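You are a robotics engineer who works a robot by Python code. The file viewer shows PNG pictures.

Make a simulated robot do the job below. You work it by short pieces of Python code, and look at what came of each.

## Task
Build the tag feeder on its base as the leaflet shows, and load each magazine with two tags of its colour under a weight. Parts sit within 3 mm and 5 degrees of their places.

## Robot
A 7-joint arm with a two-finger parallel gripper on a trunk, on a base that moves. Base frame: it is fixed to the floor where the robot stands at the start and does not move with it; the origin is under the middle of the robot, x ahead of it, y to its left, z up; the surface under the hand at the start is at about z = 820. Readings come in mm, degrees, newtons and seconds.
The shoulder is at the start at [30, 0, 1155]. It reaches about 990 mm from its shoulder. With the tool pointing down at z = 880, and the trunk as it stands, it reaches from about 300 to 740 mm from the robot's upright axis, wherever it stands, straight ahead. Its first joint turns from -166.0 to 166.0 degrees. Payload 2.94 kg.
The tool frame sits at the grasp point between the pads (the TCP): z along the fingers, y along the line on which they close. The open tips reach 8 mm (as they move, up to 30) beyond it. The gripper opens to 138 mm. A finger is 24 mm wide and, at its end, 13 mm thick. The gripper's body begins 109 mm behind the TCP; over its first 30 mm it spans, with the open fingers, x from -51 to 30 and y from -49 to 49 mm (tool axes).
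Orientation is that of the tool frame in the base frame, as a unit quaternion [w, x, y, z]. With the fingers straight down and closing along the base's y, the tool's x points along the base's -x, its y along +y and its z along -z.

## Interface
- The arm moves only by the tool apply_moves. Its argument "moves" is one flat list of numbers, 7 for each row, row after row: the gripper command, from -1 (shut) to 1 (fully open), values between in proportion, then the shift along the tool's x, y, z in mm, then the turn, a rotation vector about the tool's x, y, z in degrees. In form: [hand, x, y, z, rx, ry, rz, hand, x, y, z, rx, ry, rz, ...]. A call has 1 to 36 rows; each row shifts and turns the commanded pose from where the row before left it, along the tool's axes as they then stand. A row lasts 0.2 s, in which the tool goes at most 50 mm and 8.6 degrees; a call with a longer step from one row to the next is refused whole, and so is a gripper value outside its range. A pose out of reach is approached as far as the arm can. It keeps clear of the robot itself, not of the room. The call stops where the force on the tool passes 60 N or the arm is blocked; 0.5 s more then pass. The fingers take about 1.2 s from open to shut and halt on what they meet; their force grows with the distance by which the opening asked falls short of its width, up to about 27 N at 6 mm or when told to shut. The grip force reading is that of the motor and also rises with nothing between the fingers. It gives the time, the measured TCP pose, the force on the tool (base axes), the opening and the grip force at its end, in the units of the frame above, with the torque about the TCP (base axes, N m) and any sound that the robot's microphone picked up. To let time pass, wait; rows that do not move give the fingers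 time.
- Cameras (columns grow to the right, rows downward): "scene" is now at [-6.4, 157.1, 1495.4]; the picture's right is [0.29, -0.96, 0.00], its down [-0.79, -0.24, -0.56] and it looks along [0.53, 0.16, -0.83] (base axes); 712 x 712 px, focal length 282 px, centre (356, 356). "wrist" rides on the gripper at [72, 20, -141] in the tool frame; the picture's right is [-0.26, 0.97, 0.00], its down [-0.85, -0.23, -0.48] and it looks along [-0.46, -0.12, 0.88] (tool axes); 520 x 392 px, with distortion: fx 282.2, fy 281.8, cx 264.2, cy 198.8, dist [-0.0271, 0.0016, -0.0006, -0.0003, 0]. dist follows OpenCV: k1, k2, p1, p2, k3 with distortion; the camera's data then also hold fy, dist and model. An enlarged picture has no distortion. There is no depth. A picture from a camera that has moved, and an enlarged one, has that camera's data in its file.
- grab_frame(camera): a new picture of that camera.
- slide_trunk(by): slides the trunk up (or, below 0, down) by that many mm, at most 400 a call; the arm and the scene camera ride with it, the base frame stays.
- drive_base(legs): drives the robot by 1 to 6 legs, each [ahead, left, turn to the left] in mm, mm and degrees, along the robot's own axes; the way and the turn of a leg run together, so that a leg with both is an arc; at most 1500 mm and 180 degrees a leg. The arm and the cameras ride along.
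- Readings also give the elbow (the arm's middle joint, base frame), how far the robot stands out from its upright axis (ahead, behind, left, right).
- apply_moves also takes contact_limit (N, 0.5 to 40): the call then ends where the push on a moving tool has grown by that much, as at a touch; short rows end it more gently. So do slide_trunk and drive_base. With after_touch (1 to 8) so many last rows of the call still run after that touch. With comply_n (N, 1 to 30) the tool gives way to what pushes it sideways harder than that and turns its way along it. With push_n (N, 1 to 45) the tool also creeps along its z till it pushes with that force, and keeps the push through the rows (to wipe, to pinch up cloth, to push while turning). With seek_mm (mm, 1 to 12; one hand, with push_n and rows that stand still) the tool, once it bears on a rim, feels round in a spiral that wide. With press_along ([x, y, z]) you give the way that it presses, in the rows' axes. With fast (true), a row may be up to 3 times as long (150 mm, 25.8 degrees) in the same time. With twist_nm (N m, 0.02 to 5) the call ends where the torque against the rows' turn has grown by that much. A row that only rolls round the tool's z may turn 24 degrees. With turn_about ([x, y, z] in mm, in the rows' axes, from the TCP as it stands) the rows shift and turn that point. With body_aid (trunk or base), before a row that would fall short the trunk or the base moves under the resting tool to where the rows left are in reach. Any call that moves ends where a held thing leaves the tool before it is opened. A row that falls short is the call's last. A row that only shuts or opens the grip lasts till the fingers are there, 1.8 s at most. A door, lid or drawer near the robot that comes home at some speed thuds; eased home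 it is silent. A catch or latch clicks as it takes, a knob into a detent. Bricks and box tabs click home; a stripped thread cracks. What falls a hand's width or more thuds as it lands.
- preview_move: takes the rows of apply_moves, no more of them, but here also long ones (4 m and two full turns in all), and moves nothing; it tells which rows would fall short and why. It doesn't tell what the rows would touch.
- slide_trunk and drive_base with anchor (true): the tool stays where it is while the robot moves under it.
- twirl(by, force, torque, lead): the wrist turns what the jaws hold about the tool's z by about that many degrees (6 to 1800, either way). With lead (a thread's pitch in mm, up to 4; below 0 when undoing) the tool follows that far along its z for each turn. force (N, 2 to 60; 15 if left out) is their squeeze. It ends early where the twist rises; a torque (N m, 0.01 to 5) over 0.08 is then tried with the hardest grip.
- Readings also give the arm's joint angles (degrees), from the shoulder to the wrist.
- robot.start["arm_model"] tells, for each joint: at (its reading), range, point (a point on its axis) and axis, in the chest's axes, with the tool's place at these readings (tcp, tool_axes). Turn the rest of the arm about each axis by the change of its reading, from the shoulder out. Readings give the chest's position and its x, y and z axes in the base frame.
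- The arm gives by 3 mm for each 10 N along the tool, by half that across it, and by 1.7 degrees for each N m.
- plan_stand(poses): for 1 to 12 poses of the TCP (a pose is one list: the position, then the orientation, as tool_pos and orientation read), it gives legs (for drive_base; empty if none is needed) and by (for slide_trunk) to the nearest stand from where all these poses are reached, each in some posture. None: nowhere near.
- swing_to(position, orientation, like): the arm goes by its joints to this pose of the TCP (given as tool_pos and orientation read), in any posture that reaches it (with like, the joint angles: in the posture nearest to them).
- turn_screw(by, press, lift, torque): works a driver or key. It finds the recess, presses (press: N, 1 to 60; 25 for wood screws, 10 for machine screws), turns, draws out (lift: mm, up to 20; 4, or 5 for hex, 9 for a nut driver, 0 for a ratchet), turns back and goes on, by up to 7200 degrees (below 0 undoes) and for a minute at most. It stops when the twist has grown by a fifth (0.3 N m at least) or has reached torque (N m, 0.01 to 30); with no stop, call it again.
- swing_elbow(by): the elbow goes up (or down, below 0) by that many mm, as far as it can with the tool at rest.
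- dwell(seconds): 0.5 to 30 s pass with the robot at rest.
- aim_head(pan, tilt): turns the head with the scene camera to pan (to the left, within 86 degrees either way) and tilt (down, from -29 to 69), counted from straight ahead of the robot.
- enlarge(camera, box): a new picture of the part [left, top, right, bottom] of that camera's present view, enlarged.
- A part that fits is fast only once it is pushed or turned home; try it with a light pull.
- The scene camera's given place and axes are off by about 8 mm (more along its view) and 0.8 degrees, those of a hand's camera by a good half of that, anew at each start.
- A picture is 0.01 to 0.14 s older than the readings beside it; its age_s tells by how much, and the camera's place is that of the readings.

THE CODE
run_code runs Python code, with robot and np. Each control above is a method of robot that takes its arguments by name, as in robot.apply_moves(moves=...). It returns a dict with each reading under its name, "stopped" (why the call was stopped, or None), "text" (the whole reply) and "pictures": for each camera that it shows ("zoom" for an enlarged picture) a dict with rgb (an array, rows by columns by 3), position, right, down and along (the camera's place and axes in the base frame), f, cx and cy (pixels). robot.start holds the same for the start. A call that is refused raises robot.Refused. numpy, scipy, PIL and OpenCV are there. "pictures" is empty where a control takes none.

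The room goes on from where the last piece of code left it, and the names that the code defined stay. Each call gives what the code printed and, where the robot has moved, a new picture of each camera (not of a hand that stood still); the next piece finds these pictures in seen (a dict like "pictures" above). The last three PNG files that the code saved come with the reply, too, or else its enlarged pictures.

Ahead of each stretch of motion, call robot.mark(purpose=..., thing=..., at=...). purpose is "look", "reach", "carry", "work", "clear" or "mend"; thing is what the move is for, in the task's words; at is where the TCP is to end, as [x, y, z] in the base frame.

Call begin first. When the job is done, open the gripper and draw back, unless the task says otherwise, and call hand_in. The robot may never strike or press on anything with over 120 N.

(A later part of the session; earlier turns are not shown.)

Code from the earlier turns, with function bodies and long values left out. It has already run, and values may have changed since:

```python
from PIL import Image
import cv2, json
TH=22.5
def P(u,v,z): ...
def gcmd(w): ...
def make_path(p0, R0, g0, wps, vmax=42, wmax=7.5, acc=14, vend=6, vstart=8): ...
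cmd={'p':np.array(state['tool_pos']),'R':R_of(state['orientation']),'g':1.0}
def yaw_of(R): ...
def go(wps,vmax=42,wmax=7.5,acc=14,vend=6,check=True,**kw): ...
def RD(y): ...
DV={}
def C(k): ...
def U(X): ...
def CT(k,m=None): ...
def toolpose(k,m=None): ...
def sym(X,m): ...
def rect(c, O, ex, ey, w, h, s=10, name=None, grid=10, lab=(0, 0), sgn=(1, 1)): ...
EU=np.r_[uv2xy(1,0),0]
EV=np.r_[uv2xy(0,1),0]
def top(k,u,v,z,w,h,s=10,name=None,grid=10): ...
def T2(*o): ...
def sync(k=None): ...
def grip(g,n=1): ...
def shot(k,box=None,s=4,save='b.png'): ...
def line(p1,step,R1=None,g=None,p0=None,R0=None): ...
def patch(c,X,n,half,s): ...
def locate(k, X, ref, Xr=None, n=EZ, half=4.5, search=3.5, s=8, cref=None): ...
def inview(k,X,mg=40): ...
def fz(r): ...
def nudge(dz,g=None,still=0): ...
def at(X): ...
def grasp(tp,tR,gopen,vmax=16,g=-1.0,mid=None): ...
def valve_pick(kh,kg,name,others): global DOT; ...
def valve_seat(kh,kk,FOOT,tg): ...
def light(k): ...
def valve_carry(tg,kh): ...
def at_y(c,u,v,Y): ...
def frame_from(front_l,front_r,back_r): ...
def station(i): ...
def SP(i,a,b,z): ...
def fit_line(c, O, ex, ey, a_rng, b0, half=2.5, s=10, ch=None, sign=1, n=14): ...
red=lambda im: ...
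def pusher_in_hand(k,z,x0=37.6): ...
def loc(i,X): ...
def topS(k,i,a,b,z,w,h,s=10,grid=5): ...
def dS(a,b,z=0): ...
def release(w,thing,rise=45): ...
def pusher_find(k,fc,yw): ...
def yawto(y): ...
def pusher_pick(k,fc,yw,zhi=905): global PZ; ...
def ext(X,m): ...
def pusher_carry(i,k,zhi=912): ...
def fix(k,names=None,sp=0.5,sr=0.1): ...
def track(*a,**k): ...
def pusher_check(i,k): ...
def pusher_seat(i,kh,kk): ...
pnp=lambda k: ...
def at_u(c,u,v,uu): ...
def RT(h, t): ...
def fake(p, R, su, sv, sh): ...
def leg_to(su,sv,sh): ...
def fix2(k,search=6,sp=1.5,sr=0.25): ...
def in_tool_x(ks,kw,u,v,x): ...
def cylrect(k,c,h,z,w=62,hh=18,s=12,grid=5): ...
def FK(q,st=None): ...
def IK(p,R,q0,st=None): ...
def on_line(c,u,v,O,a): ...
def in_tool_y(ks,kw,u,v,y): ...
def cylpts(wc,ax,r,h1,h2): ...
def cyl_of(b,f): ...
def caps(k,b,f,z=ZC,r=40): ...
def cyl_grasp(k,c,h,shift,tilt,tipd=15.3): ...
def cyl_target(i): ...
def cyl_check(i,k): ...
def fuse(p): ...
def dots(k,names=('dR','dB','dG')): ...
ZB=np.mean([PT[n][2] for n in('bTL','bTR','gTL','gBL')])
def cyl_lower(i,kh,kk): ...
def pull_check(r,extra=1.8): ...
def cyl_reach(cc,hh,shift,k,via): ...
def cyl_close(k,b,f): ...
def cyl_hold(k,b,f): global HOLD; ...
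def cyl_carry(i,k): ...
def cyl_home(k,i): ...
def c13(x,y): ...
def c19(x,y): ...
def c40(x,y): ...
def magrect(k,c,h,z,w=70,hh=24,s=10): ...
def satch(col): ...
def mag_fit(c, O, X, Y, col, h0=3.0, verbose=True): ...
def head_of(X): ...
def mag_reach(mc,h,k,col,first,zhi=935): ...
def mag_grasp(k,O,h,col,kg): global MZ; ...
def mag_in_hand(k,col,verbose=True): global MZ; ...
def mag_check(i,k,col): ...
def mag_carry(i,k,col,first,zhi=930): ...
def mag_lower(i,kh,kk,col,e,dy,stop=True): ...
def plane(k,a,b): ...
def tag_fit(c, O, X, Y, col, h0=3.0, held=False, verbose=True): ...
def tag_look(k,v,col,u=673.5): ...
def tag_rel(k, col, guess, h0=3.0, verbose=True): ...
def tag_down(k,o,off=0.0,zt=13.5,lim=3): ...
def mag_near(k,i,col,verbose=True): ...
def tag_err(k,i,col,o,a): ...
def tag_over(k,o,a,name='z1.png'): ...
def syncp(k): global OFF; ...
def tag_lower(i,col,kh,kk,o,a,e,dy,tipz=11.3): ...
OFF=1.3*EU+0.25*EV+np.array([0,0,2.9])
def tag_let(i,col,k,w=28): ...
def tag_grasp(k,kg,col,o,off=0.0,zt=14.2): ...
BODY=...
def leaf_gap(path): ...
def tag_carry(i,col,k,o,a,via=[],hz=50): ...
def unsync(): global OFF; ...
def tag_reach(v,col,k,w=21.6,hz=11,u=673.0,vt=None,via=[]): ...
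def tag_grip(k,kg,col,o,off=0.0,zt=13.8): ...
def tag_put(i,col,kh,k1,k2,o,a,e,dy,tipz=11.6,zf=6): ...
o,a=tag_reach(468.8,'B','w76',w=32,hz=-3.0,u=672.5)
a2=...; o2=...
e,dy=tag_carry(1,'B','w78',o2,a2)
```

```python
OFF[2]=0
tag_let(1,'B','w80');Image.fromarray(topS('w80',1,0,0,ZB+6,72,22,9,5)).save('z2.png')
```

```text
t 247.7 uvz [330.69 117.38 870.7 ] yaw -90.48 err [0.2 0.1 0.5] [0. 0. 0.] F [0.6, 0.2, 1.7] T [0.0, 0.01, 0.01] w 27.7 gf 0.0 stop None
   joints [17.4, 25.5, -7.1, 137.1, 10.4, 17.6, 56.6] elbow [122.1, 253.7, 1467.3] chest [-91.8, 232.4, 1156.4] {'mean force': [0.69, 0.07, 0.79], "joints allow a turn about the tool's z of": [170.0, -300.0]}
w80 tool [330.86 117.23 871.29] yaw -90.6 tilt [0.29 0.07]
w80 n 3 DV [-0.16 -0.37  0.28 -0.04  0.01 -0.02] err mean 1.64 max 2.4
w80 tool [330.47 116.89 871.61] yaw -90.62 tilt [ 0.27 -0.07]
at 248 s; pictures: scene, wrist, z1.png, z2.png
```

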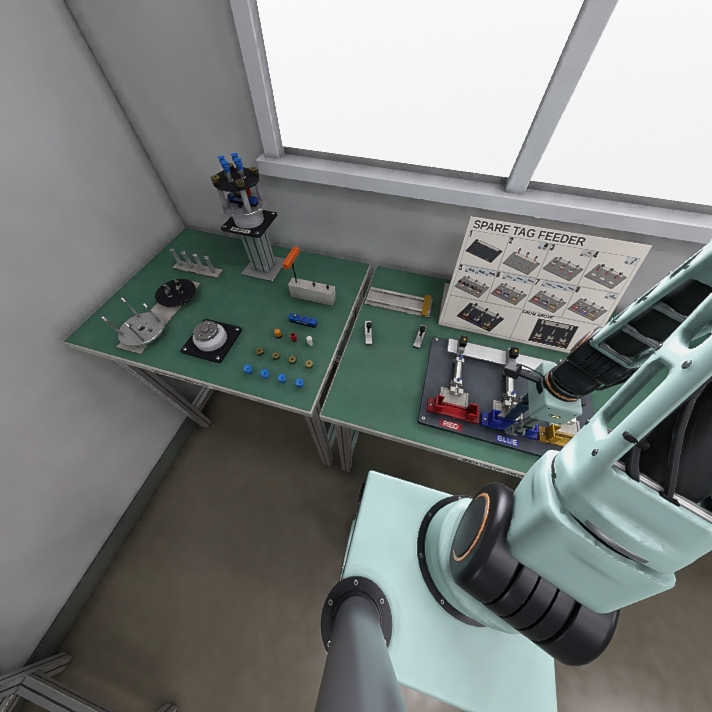

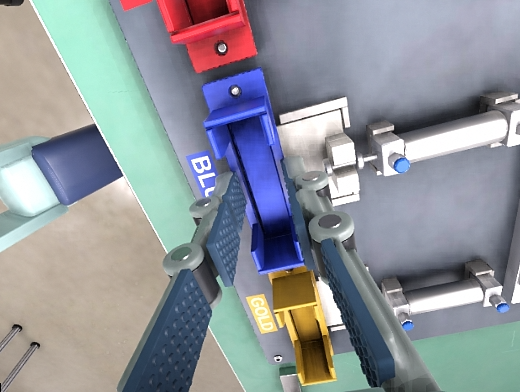

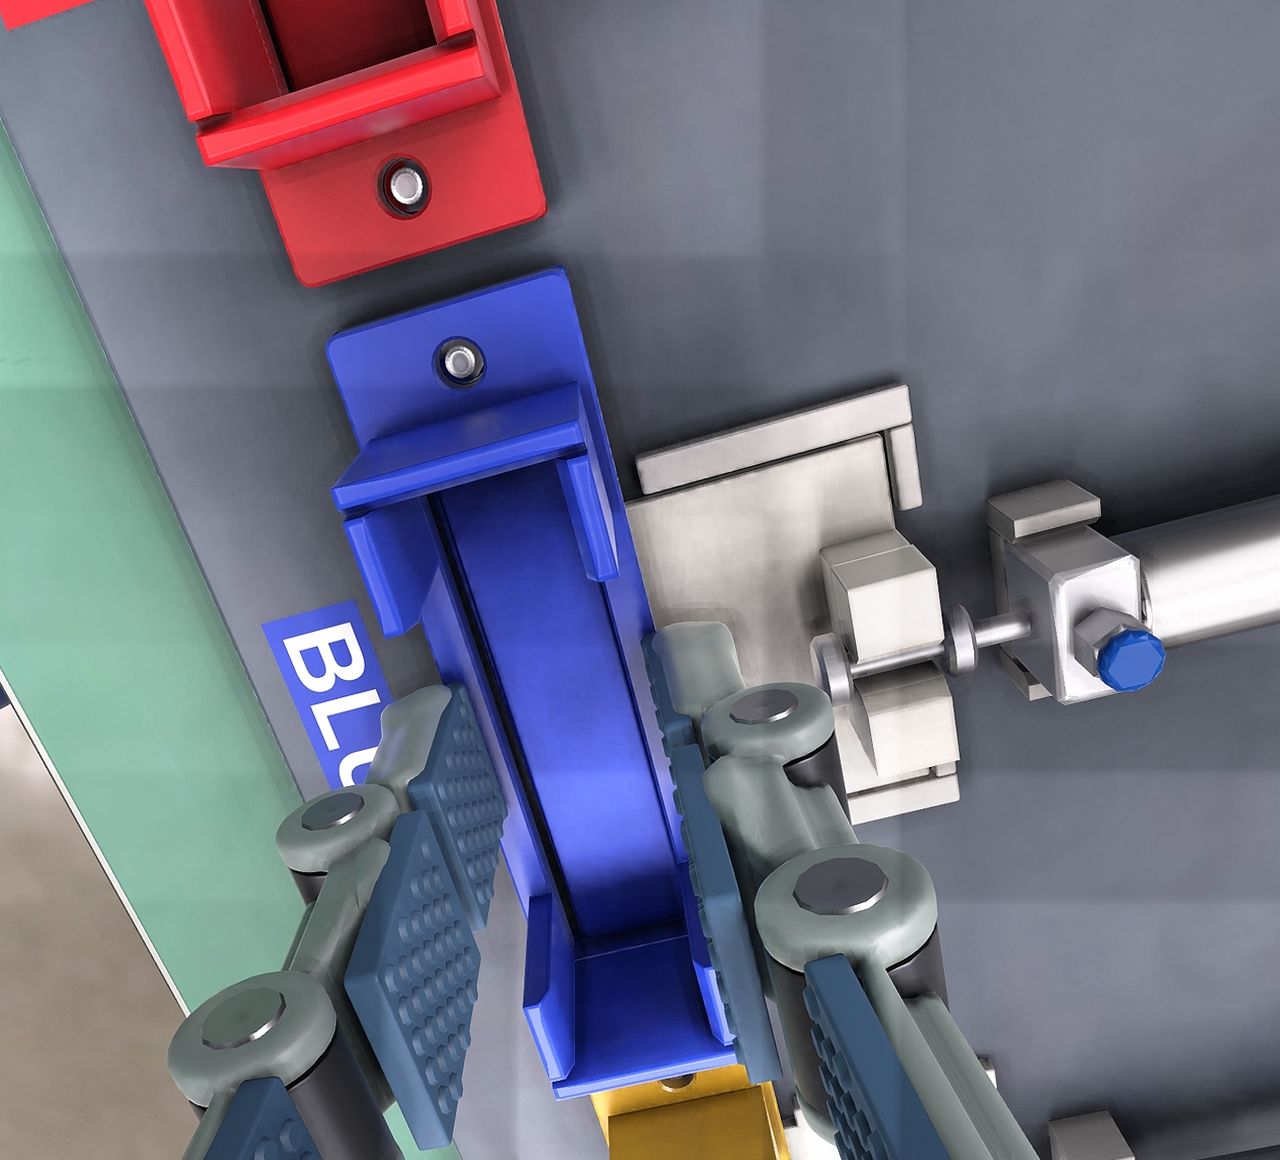

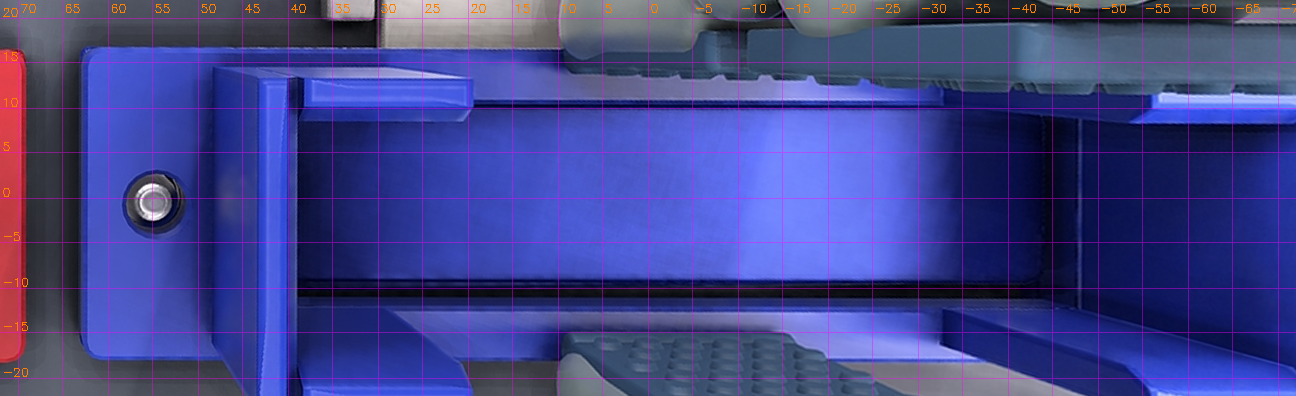

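```python
Image.fromarray(rect(CT('w19'),[14,0,-40],[0,1,0],[0,0,1],70,65,7,None,10,(0,-40),(1,1))).save('z1.png')
Image.fromarray(top('w76',673,365,842.5,40,55,7,None,5)).save('z2.png')
```

```text
at 248 s; pictures: z1.png, z2.png
```

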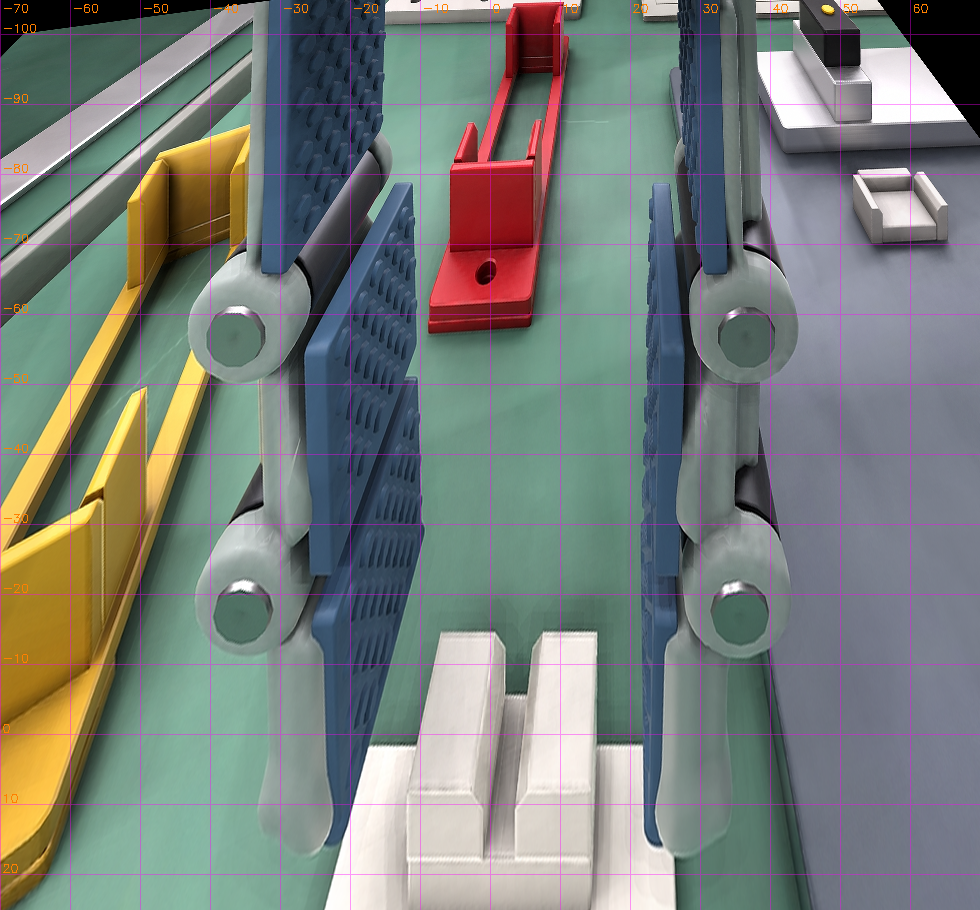

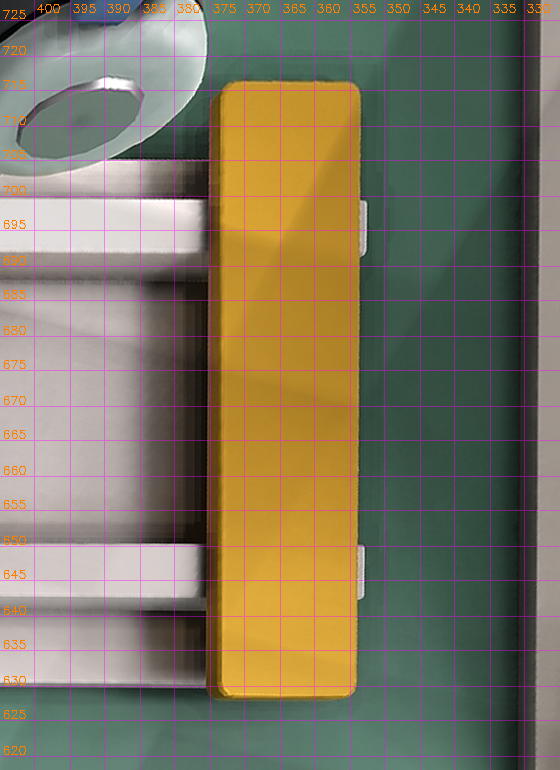

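```python
BODY=np.vstack([BODY,[[x,y,z] for x in (-14,14) for y in (-46,46) for z in (-20,-58,-85)]])
o,a=tag_reach(373.5,'G','w81',w=49,hz=-2.0,u=672.0,vt=363.7,via=[(P(580,365,928),RD(-14),gcmd(49),60)])
```

```text
offset [-1.42  2.51] 0.0
leaflet gap 7.8
t 251.8 uvz [672.93 372.65 859.7 ] yaw -0.49 err [ 1.19 -0.43  0.  ] [ 0.18  0.27 -0.14] F [0.6, 0.1, -0.1] T [-0.02, 0.0, -0.03] w 48.9 gf 0.1 stop None
   joints [-5.6, 63.4, 11.1, 59.2, -11.3, 58.5, 16.8] elbow [232.3, 406.5, 1285.8] chest [-91.9, 232.4, 1156.4] {"joints allow a turn about the tool's z of": [180.0, -210.0]}
w81 tool [673.19 372.57 860.05] yaw -0.46 tilt [-0.28  0.19]
length 87.8 width 19.6 slopes [-0.14 -0.01  0.28] fit [0.03 0.   0.04 0.01 0.02] turned 0.01
tag in tool [ 0.9  -8.75 17.15] angle -0.06
tag at [672.17 363.91 842.86]
at 252 s; pictures: scene, wrist, z1.png
```

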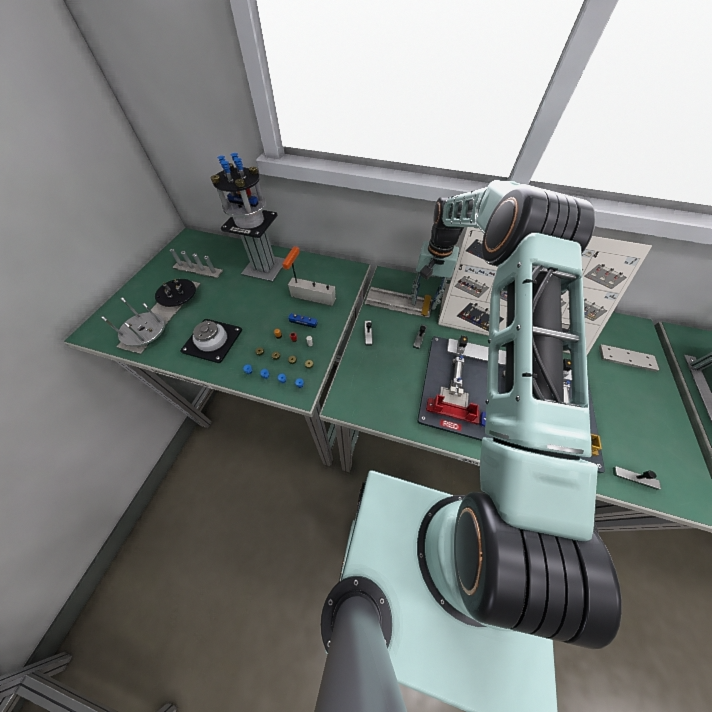

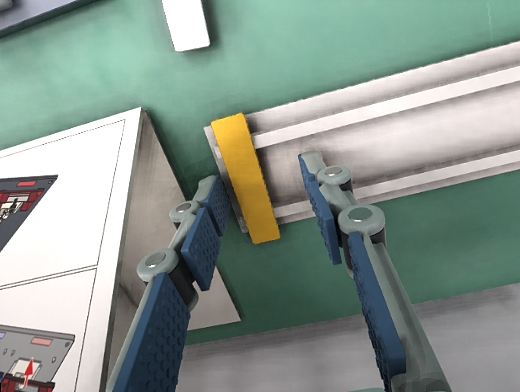

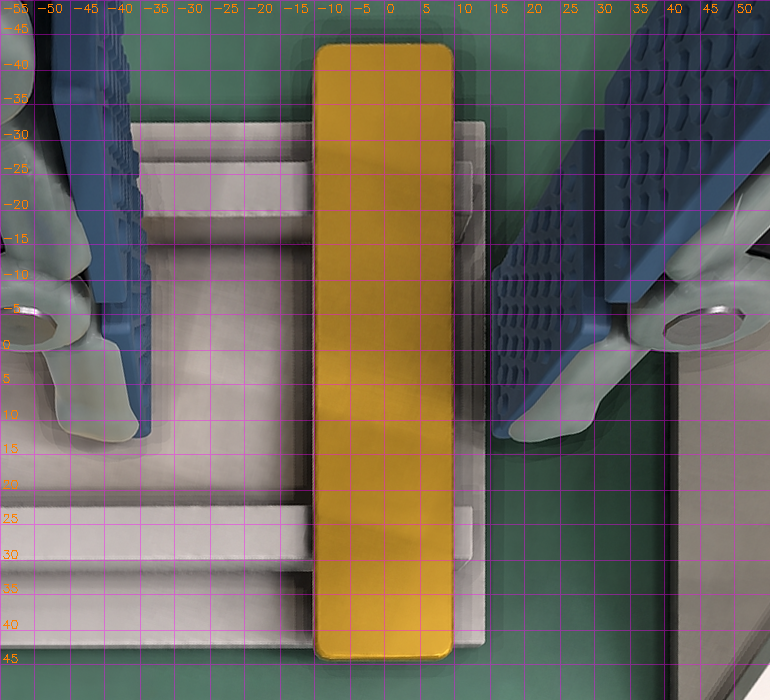

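```python
o2,a2=tag_grip('w81','w82','G',o,off=-9.0,zt=13.7)
```

```text
t 253.5 uvz [671.86 373.2  857.6 ] yaw -0.49 err [-0.46  0.12  1.  ] [ 0.18  0.27 -0.03] F [-0.6, -1.2, -1.1] T [-0.02, 0.02, -0.01] w 19.9 gf 27.4 stop None
   joints [-5.6, 63.4, 11.0, 59.6, -11.3, 58.0, 16.9] elbow [232.3, 406.5, 1285.8] chest [-91.8, 232.4, 1156.4] {'mean force': [-0.12, -0.01, 0.02], "joints allow a turn about the tool's z of": [180.0, -210.0]}
w82 tool [671.97 372.83 857.68] yaw -0.49 tilt [-0.29  0.19]
length 87.79 width 19.73 slopes [0.05 0.01 0.23] fit [0.02 0.01 0.01 0.02 0.  ] turned 0.0
tag in tool [ 0.01 -0.07 14.6 ] angle -0.01
at 254 s; pictures: scene, wrist, z1.png
```

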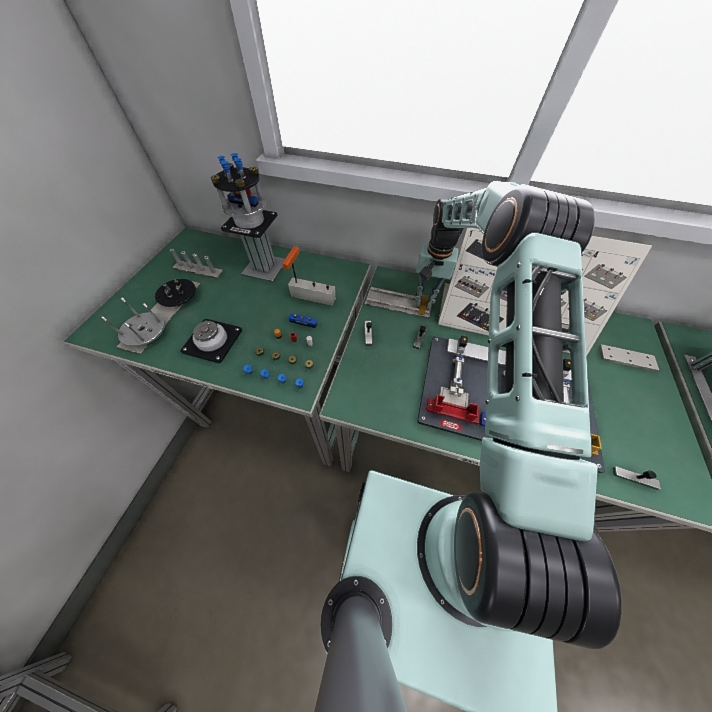

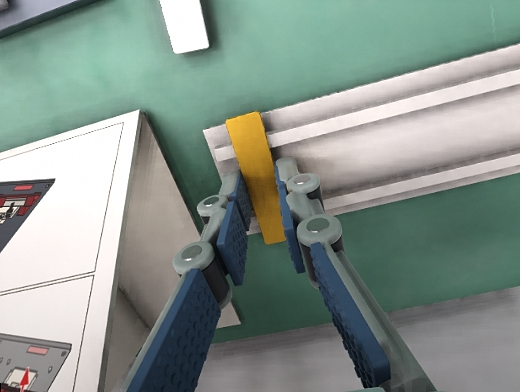

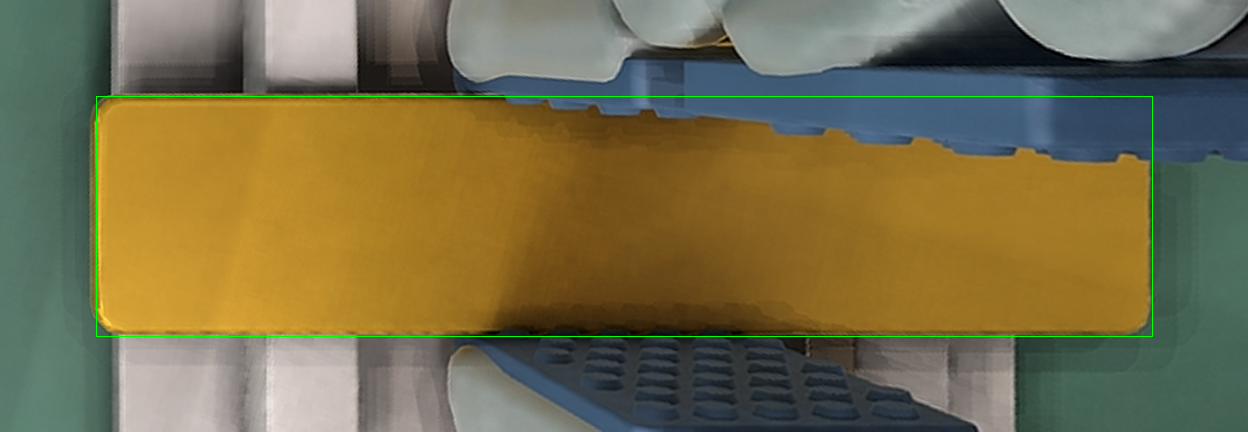

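```python
e,dy=tag_carry(2,'G','w83',o2,a2,via=[(P(565,362,927),RD(-15),-1,60)])
```

```text
offset [-0.61  2.67] 0.35
leaflet gap 8.1
t 257.5 uvz [330.94 -14.77 907.8 ] yaw -90.33 err [ 1.26 -0.08 -0.07] [ 0.16  0.44 -0.  ] F [0.2, 0.5, 0.0] T [0.01, -0.03, -0.02] w 19.9 gf 27.2 stop None
   joints [31.3, 26.9, -11.8, 122.9, 10.1, 31.5, 39.5] elbow [125.4, 206.7, 1461.3] chest [-92.5, 230.7, 1154.4] {"joints allow a turn about the tool's z of": [180.0, -280.0]}
w83 tool [330.52 -15.43 907.68] yaw -90.33 tilt [-0.44  0.13]
w83 n 5 DV [ 0.32 -0.29 -0.74 -0.01 -0.04  0.03] err mean 0.26 max 0.5
w83 tool [330.82 -15.9  906.97] yaw -90.3 tilt [-0.32  0.26]
magazine at 0.37 0.39 width 34.38 end slope 0.33 [0.02 0.   0.04]
tag bottom [ 0.56 -2.   49.1 ] yaw 0.02
at 258 s; pictures: scene, wrist, z1.png, z2.png
```

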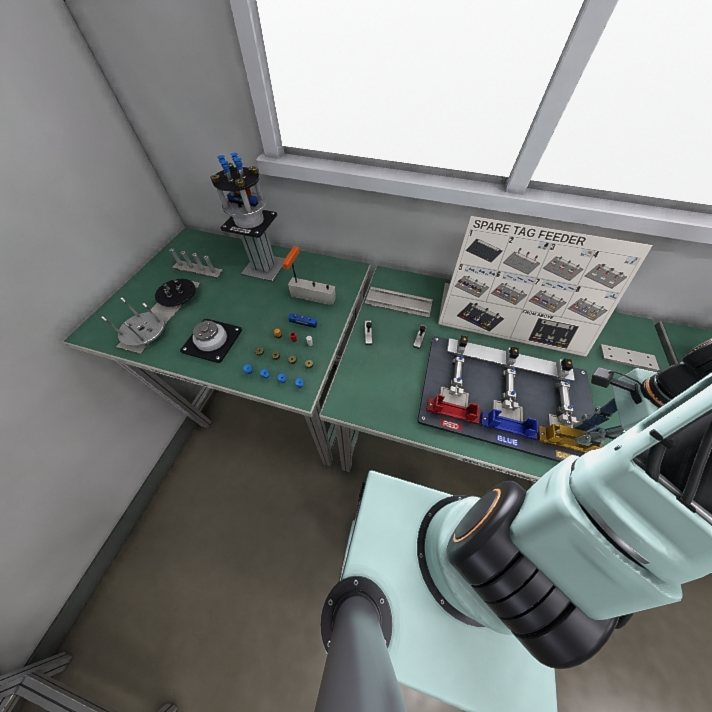

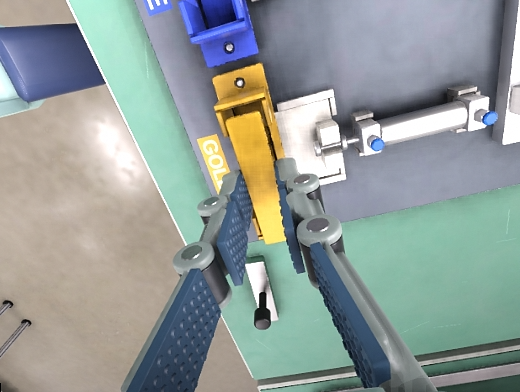

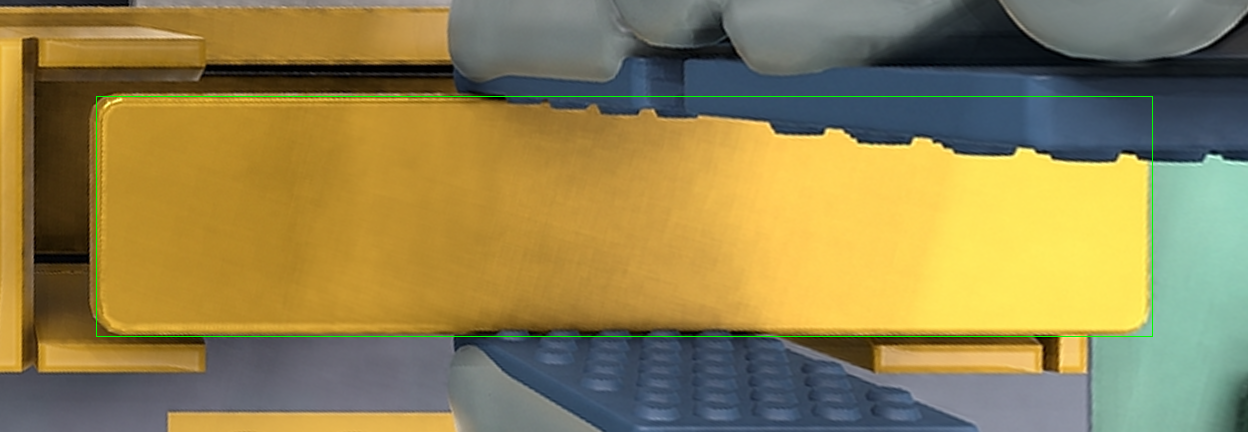

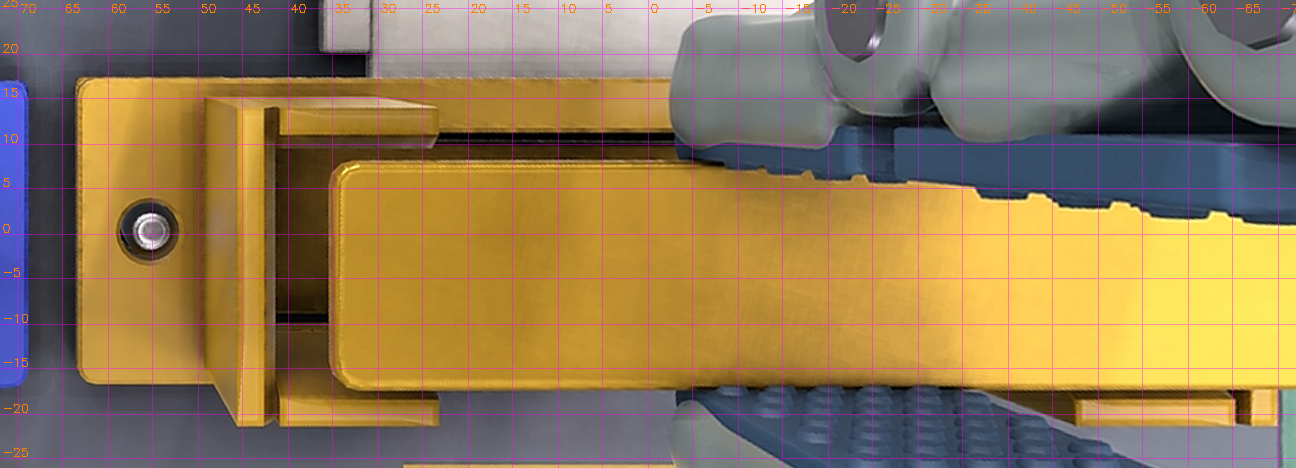

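```python
tag_put(2,'G','w83','w84','w85',o2,a2,e*np.array([1.1,0.9,1]),dy,tipz=12.6)
```

```text
t 260.3 uvz [330.23 -13.61 872.9 ] yaw -90.17 err [-0.18  0.46  0.53] [0.1  0.35 0.14] F [-0.6, 0.4, -0.8] T [0.02, 0.0, 0.0] w 19.9 gf 27.2 stop None
   joints [32.5, 31.5, -10.2, 123.4, 11.9, 26.4, 38.1] elbow [145.9, 197.3, 1443.6] chest [-92.6, 230.7, 1154.4] {"joints allow a turn about the tool's z of": [180.0, -280.0]}
w84 tool [329.4  -12.9  873.25] yaw -90.27 tilt [-0.33  0.12]
w84 n 3 DV [ 0.8  -0.29 -0.09 -0.02 -0.05  0.04] err mean 0.33 max 0.4
w84 tool [330.17 -13.57 873.19] yaw -90.24 tilt [-0.21  0.2 ]
magazine at 0.34 0.22 width 34.25 end slope -0.07 [0.01 0.01 0.05]
tag bottom [-0.04  0.49 15.32] yaw 0.09
t 260.8 uvz [330.23 -13.61 873.  ] yaw -90.17 err [-0.18  0.46  0.63] [0.1  0.35 0.14] F [1.3, 0.7, 0.1] T [0.01, 0.02, -0.01] w 28.1 gf 0.0 stop None
   joints [32.5, 31.5, -10.2, 123.4, 11.9, 26.4, 38.1] elbow [145.9, 197.3, 1443.6] chest [-92.6, 230.7, 1154.4] {'mean force': [0.05, -0.11, 0.1], "joints allow a turn about the tool's z of": [180.0, -280.0]}
w85 tool [329.35 -12.92 873.35] yaw -90.27 tilt [-0.32  0.13]
w85 n 2 DV [ 0.85 -0.22 -0.09 -0.02 -0.05  0.02] err mean 0.3 max 0.4
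w85 tool [330.19 -13.55 873.28] yaw -90.25 tilt [-0.2  0.2]
at 261 s; pictures: scene, wrist, z1.png, z2.png
```

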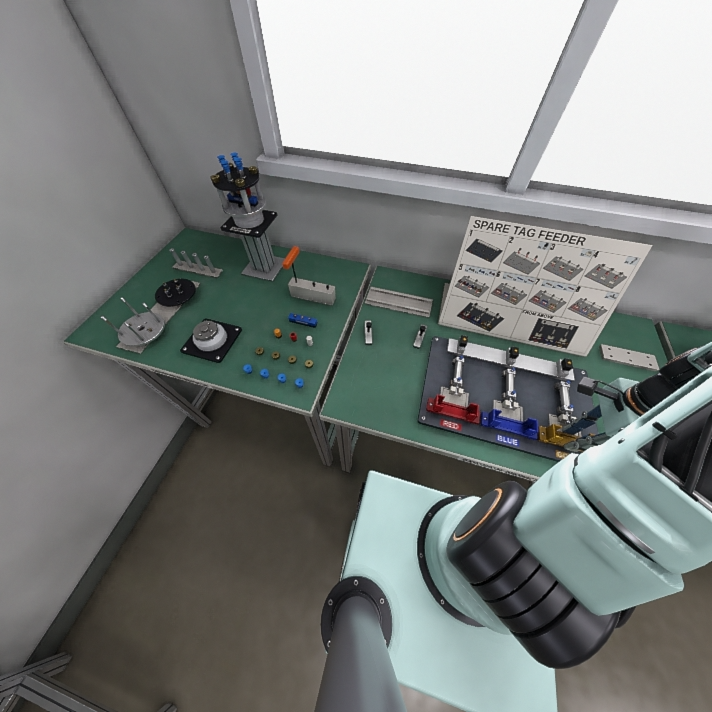

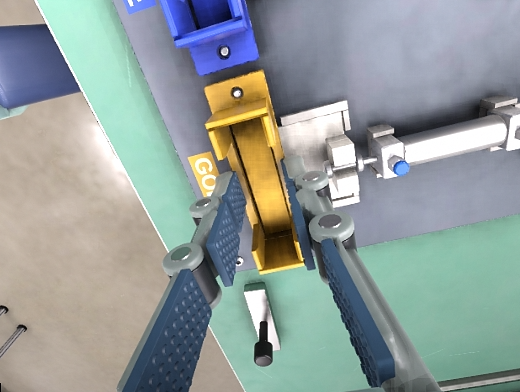

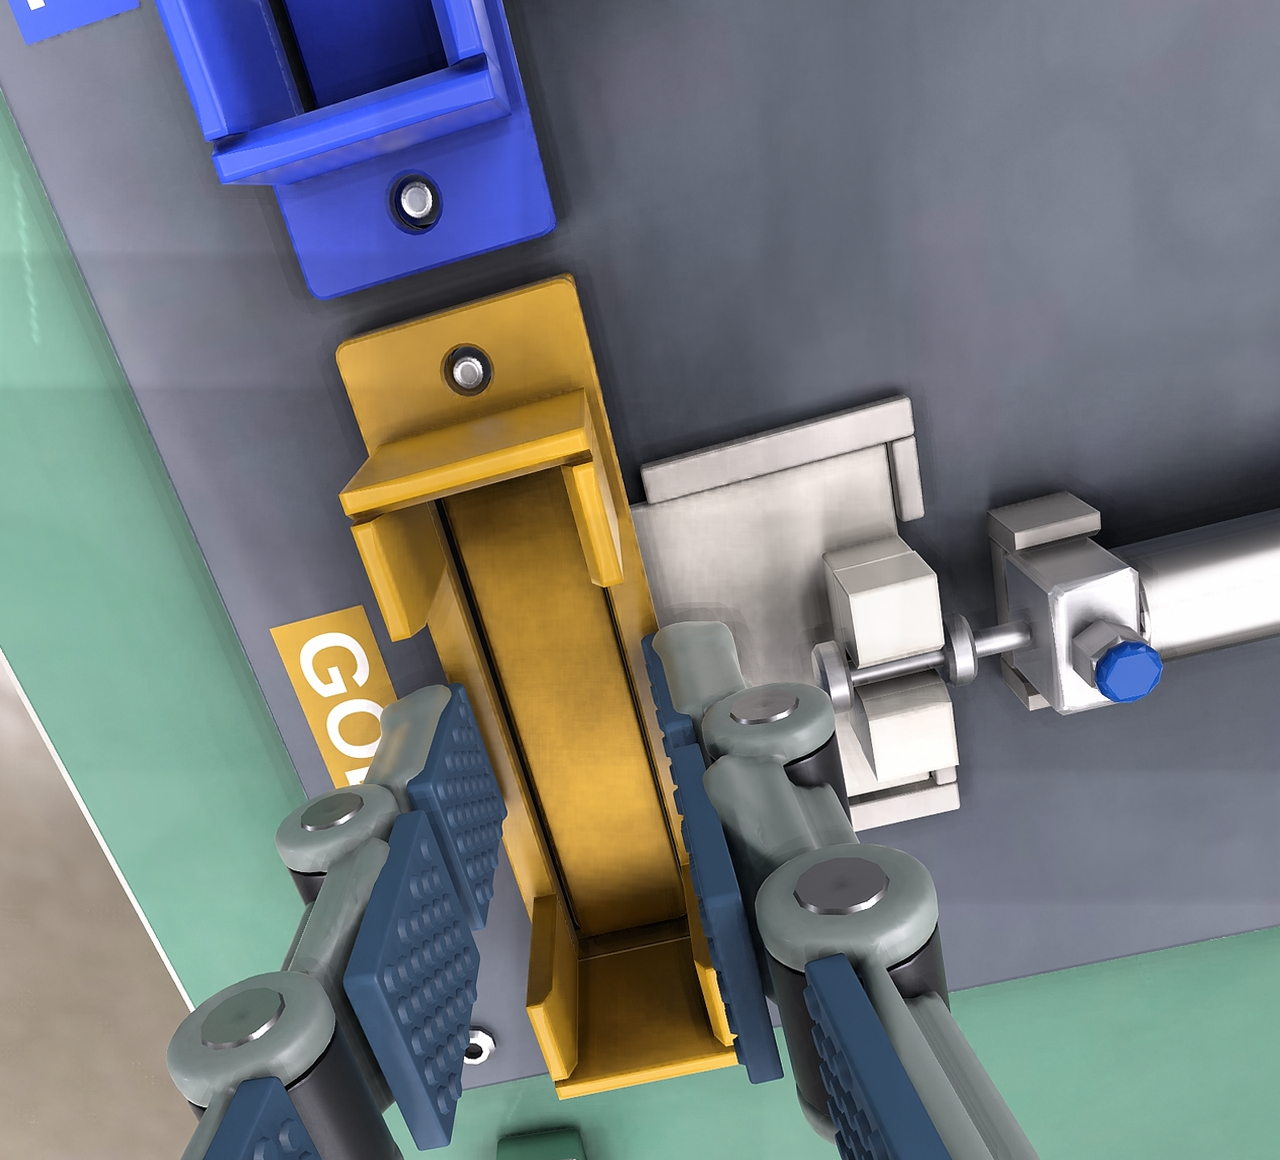

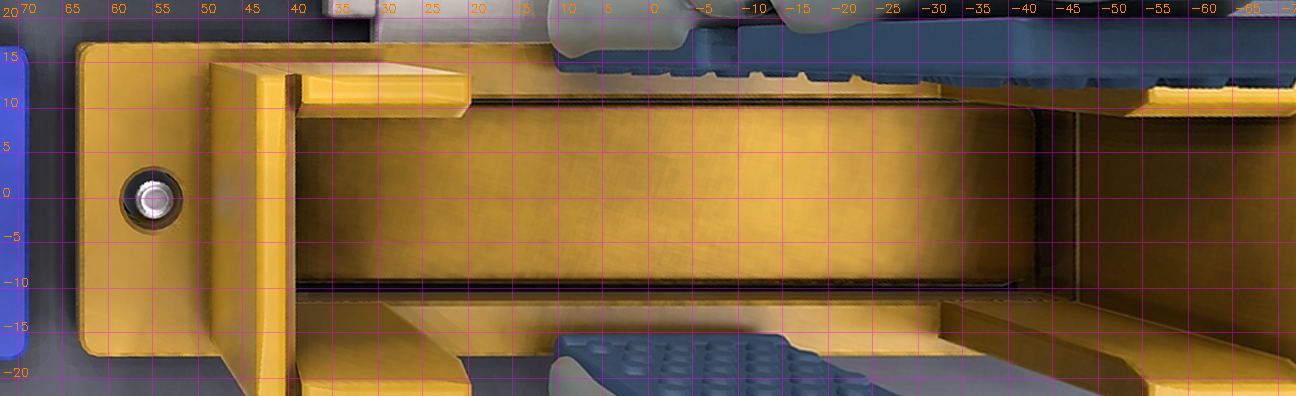

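```python
shot('w86',save=None);DV['w86']=DV['w85']
ims=[top(k,294,-157,836.4,70,28,8,None,5) for k in ['w53','w83','w86']]
Image.fromarray(np.vstack(ims)).save('z1.png')
ims=[top(k,547,370,836.4,40,62,6,None,10) for k in ['w4','w47','s51']]
Image.fromarray(np.hstack(ims)).save('z2.png')
ims=[top(k,515,523,836.4,40,62,6,None,10) for k in ['w30','w47','s51']]
Image.fromarray(np.hstack(ims)).save('z3.png')
```

```text
w86 tool [329.35 -12.92 873.35] yaw -90.27 tilt [-0.32  0.13]
at 261 s; pictures: z1.png, z2.png, z3.png
```

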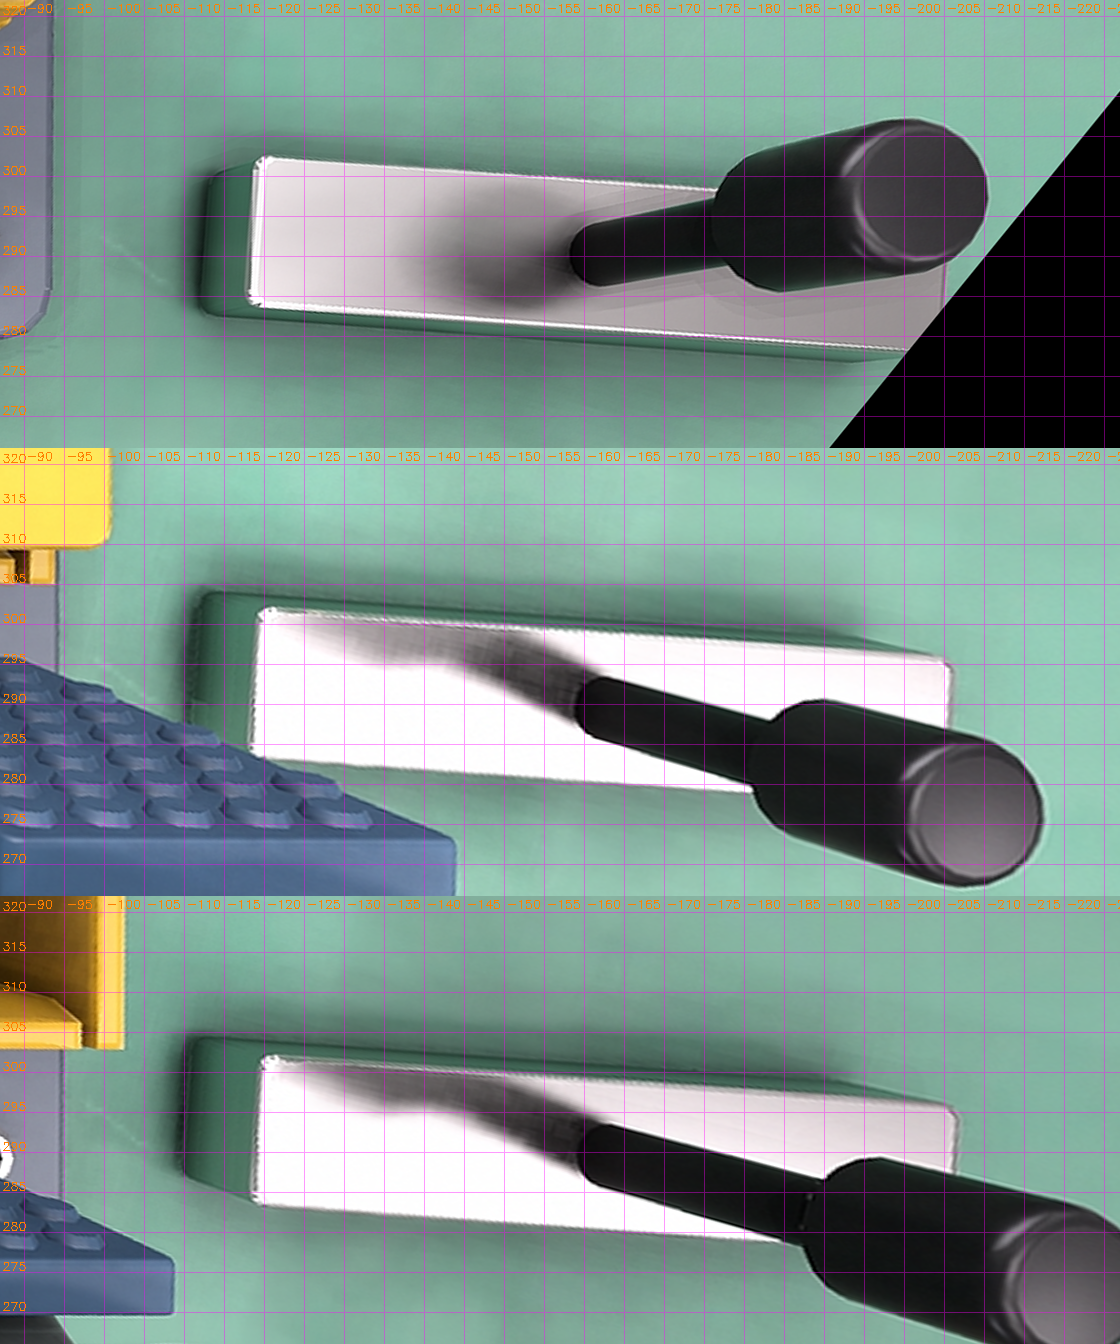

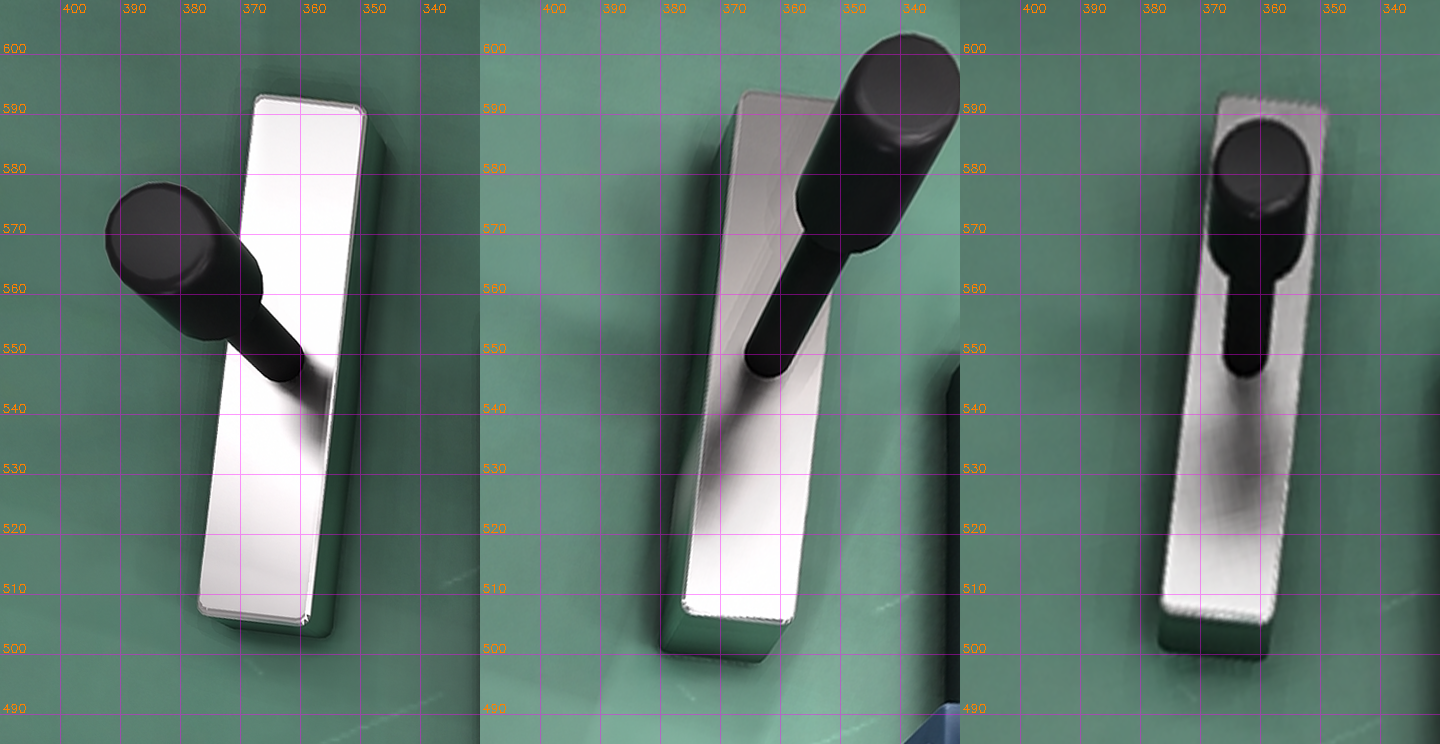

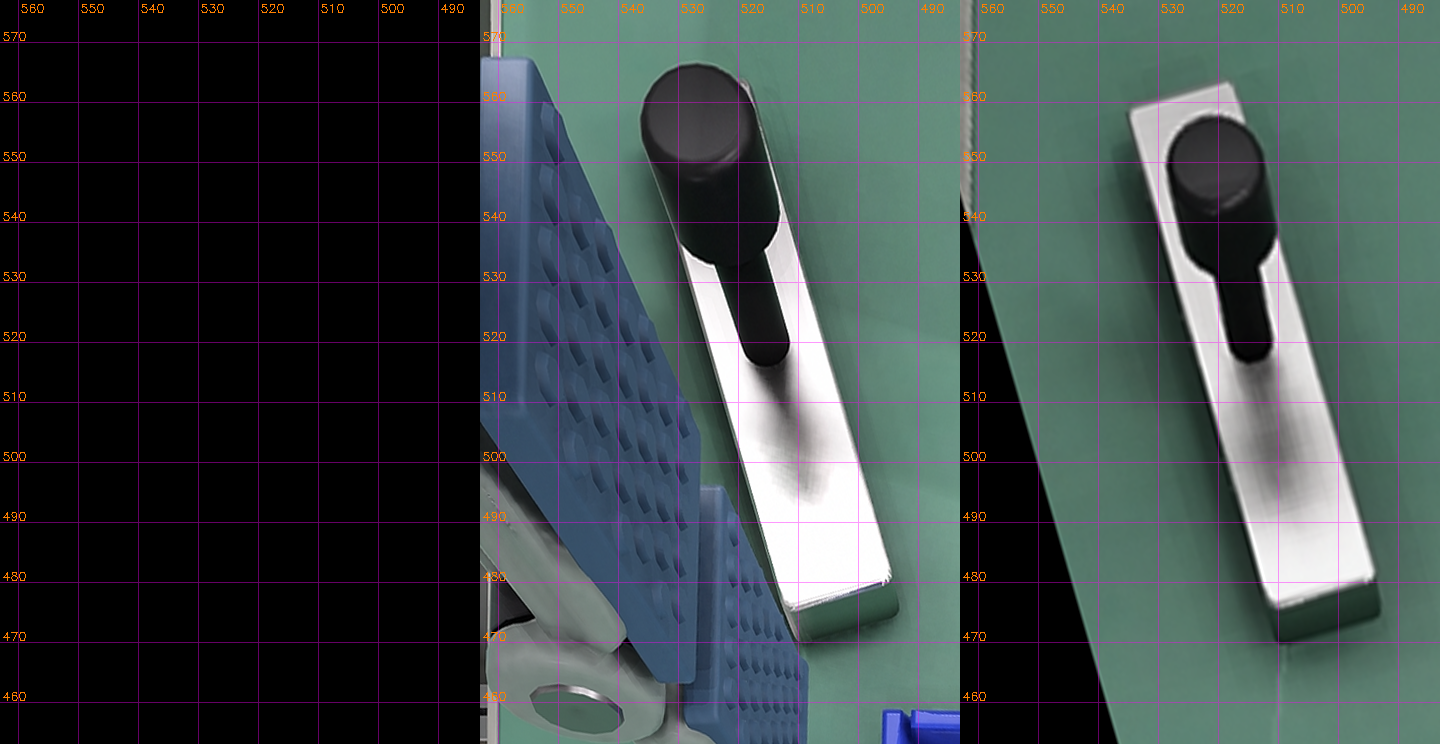

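```python
ZW=836.6
def greych(im): return -(im.max(-1)-im.min(-1))/(im.sum(-1)+30)*300+im.mean(-1)*0.15
def w_fit(c,O,X,Y,h0=3.0,verbose=True):
    ch=greych;O=np.array(O,float);X=np.array(X,float);Y=np.array(Y,float);ang=0
    for it in range(3):
        h=h0 if it==0 else 1.3
        k1,e1=fit_line(c,O,X,Y,(16,40),9.3,h,ch=ch,sign=-1,n=12)
        k2,e2=fit_line(c,O,X,Y,(16,40),-9.3,h,ch=ch,sign=1,n=12)
        k3,e3=fit_line(c,O,X,Y,(-40,-33),-9.3,h,ch=ch,sign=1,n=8)
        kn,e4=fit_line(c,O,Y,X,(-6,6),43.3,h,ch=ch,sign=-1,n=8)
        kf,e5=fit_line(c,O,Y,X,(-6.5,-2),-43.3,h,ch=ch,sign=1,n=6)
        yp,ym,yf=np.polyval(k1,28),np.polyval(k2,28),np.polyval(k3,-36.5);xn,xf=kn[1],np.polyval(kf,-4)
        t=np.arctan((ym-yf)/64.5)
        O=O+X*(xn+xf)/2+Y*((yp+ym)/2-28*t);X,Y=X*np.cos(t)+Y*np.sin(t),Y*np.cos(t)-X*np.sin(t);ang+=np.degrees(t)
    if verbose: print('length',round(xn-xf,2),'width',round(yp-ym,2),'slopes',np.degrees([k1[0],k2[0],k3[0]]),'fit',np.array([e1,e2,e3,e4,e5]),'turned',round(ang,2))
    return O,X,Y
def w_rel(k,guess,a=0.0,h0=3.0):
    t=np.radians(a);O,X,Y=w_fit(CT(k),guess,[np.cos(t),np.sin(t),0],[-np.sin(t),np.cos(t),0],h0);a=np.degrees(np.arctan2(X[1],X[0]))
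    print('bar in tool',O,'angle',round(a,2));return O,a
def w_over(k,o,a):
    t=np.radians(a);X=np.array([np.cos(t),np.sin(t),0]);Y=np.array([-np.sin(t),np.cos(t),0])
    im=rect(CT(k),o,-X,-Y,52,18,12,None,0)
    cv2.rectangle(im,(int((52-43.5)*12),int(8.5*12)),(int((52+43.5)*12),int(27.5*12)),(255,0,255),1);return im
def w_reach(u,v,h,k,zlo=882,z0=918,z1=918,w=28):
    unsync();c=U(cmd['p']);robot.mark(purpose='reach',thing='weight',at=at(P(u,v,875.5)))
    wp=[(P(c[0],c[1],z0),cmd['R'],cmd['g'],18)]+[(P(u,v,z1),RD(h),gcmd(w),18),(P(u,v,zlo),RD(h),gcmd(w))]
    gap=leaf_gap(make_path(cmd['p'],cmd['R'],cmd['g'],wp));print('leaflet gap',gap);assert gap>8
    go(wp,vend=4);shot(k,save=None);dots(k);fix2(k,4,0.7,0.12);p,R=toolpose(k)
    o,a=w_rel(k,R.inv().apply(P(u,v,ZW)-p),yaw_of(R)-TH-h);print('bar at',U(p+R.apply(o)))
    Image.fromarray(w_over(k,o,a)).save('z1.png');return o,a
o,a=w_reach(289.6,-161.8,-94.1,'w87')
```

```text
offset [-0.78  1.91] -0.9
leaflet gap 243.8
t 263.1 uvz [ 291.56 -162.11  881.1 ] yaw -94.11 err [ 1.93  0.46 -0.9 ] [ 0.25 -0.04 -0.01] F [-0.9, 0.5, 0.0] T [-0.02, -0.01, -0.01] w 28.1 gf 0.0 stop None
   joints [49.5, 39.3, -10.9, 105.1, 11.7, 37.0, 26.4] elbow [160.4, 122.9, 1410.6] chest [-90.9, 231.2, 1156.4] {"joints allow a turn about the tool's z of": [180.0, -260.0]}
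w87 tool [ 290.78 -162.37  881.34] yaw -94.13 tilt [-0.02  0.23]
w87 tool [ 290.78 -162.37  881.34] yaw -94.13 tilt [0.07 0.22]
length 87.84 width 19.15 slopes [0.32 0.2  0.12] fit [0.03 0.01 0.01 0.14 0.01] turned -0.11
bar in tool [ 1.56 -1.43 44.74] angle -0.14
bar at [ 289.52 -160.54  836.6 ]
at 263 s; pictures: scene, wrist, z1.png
```

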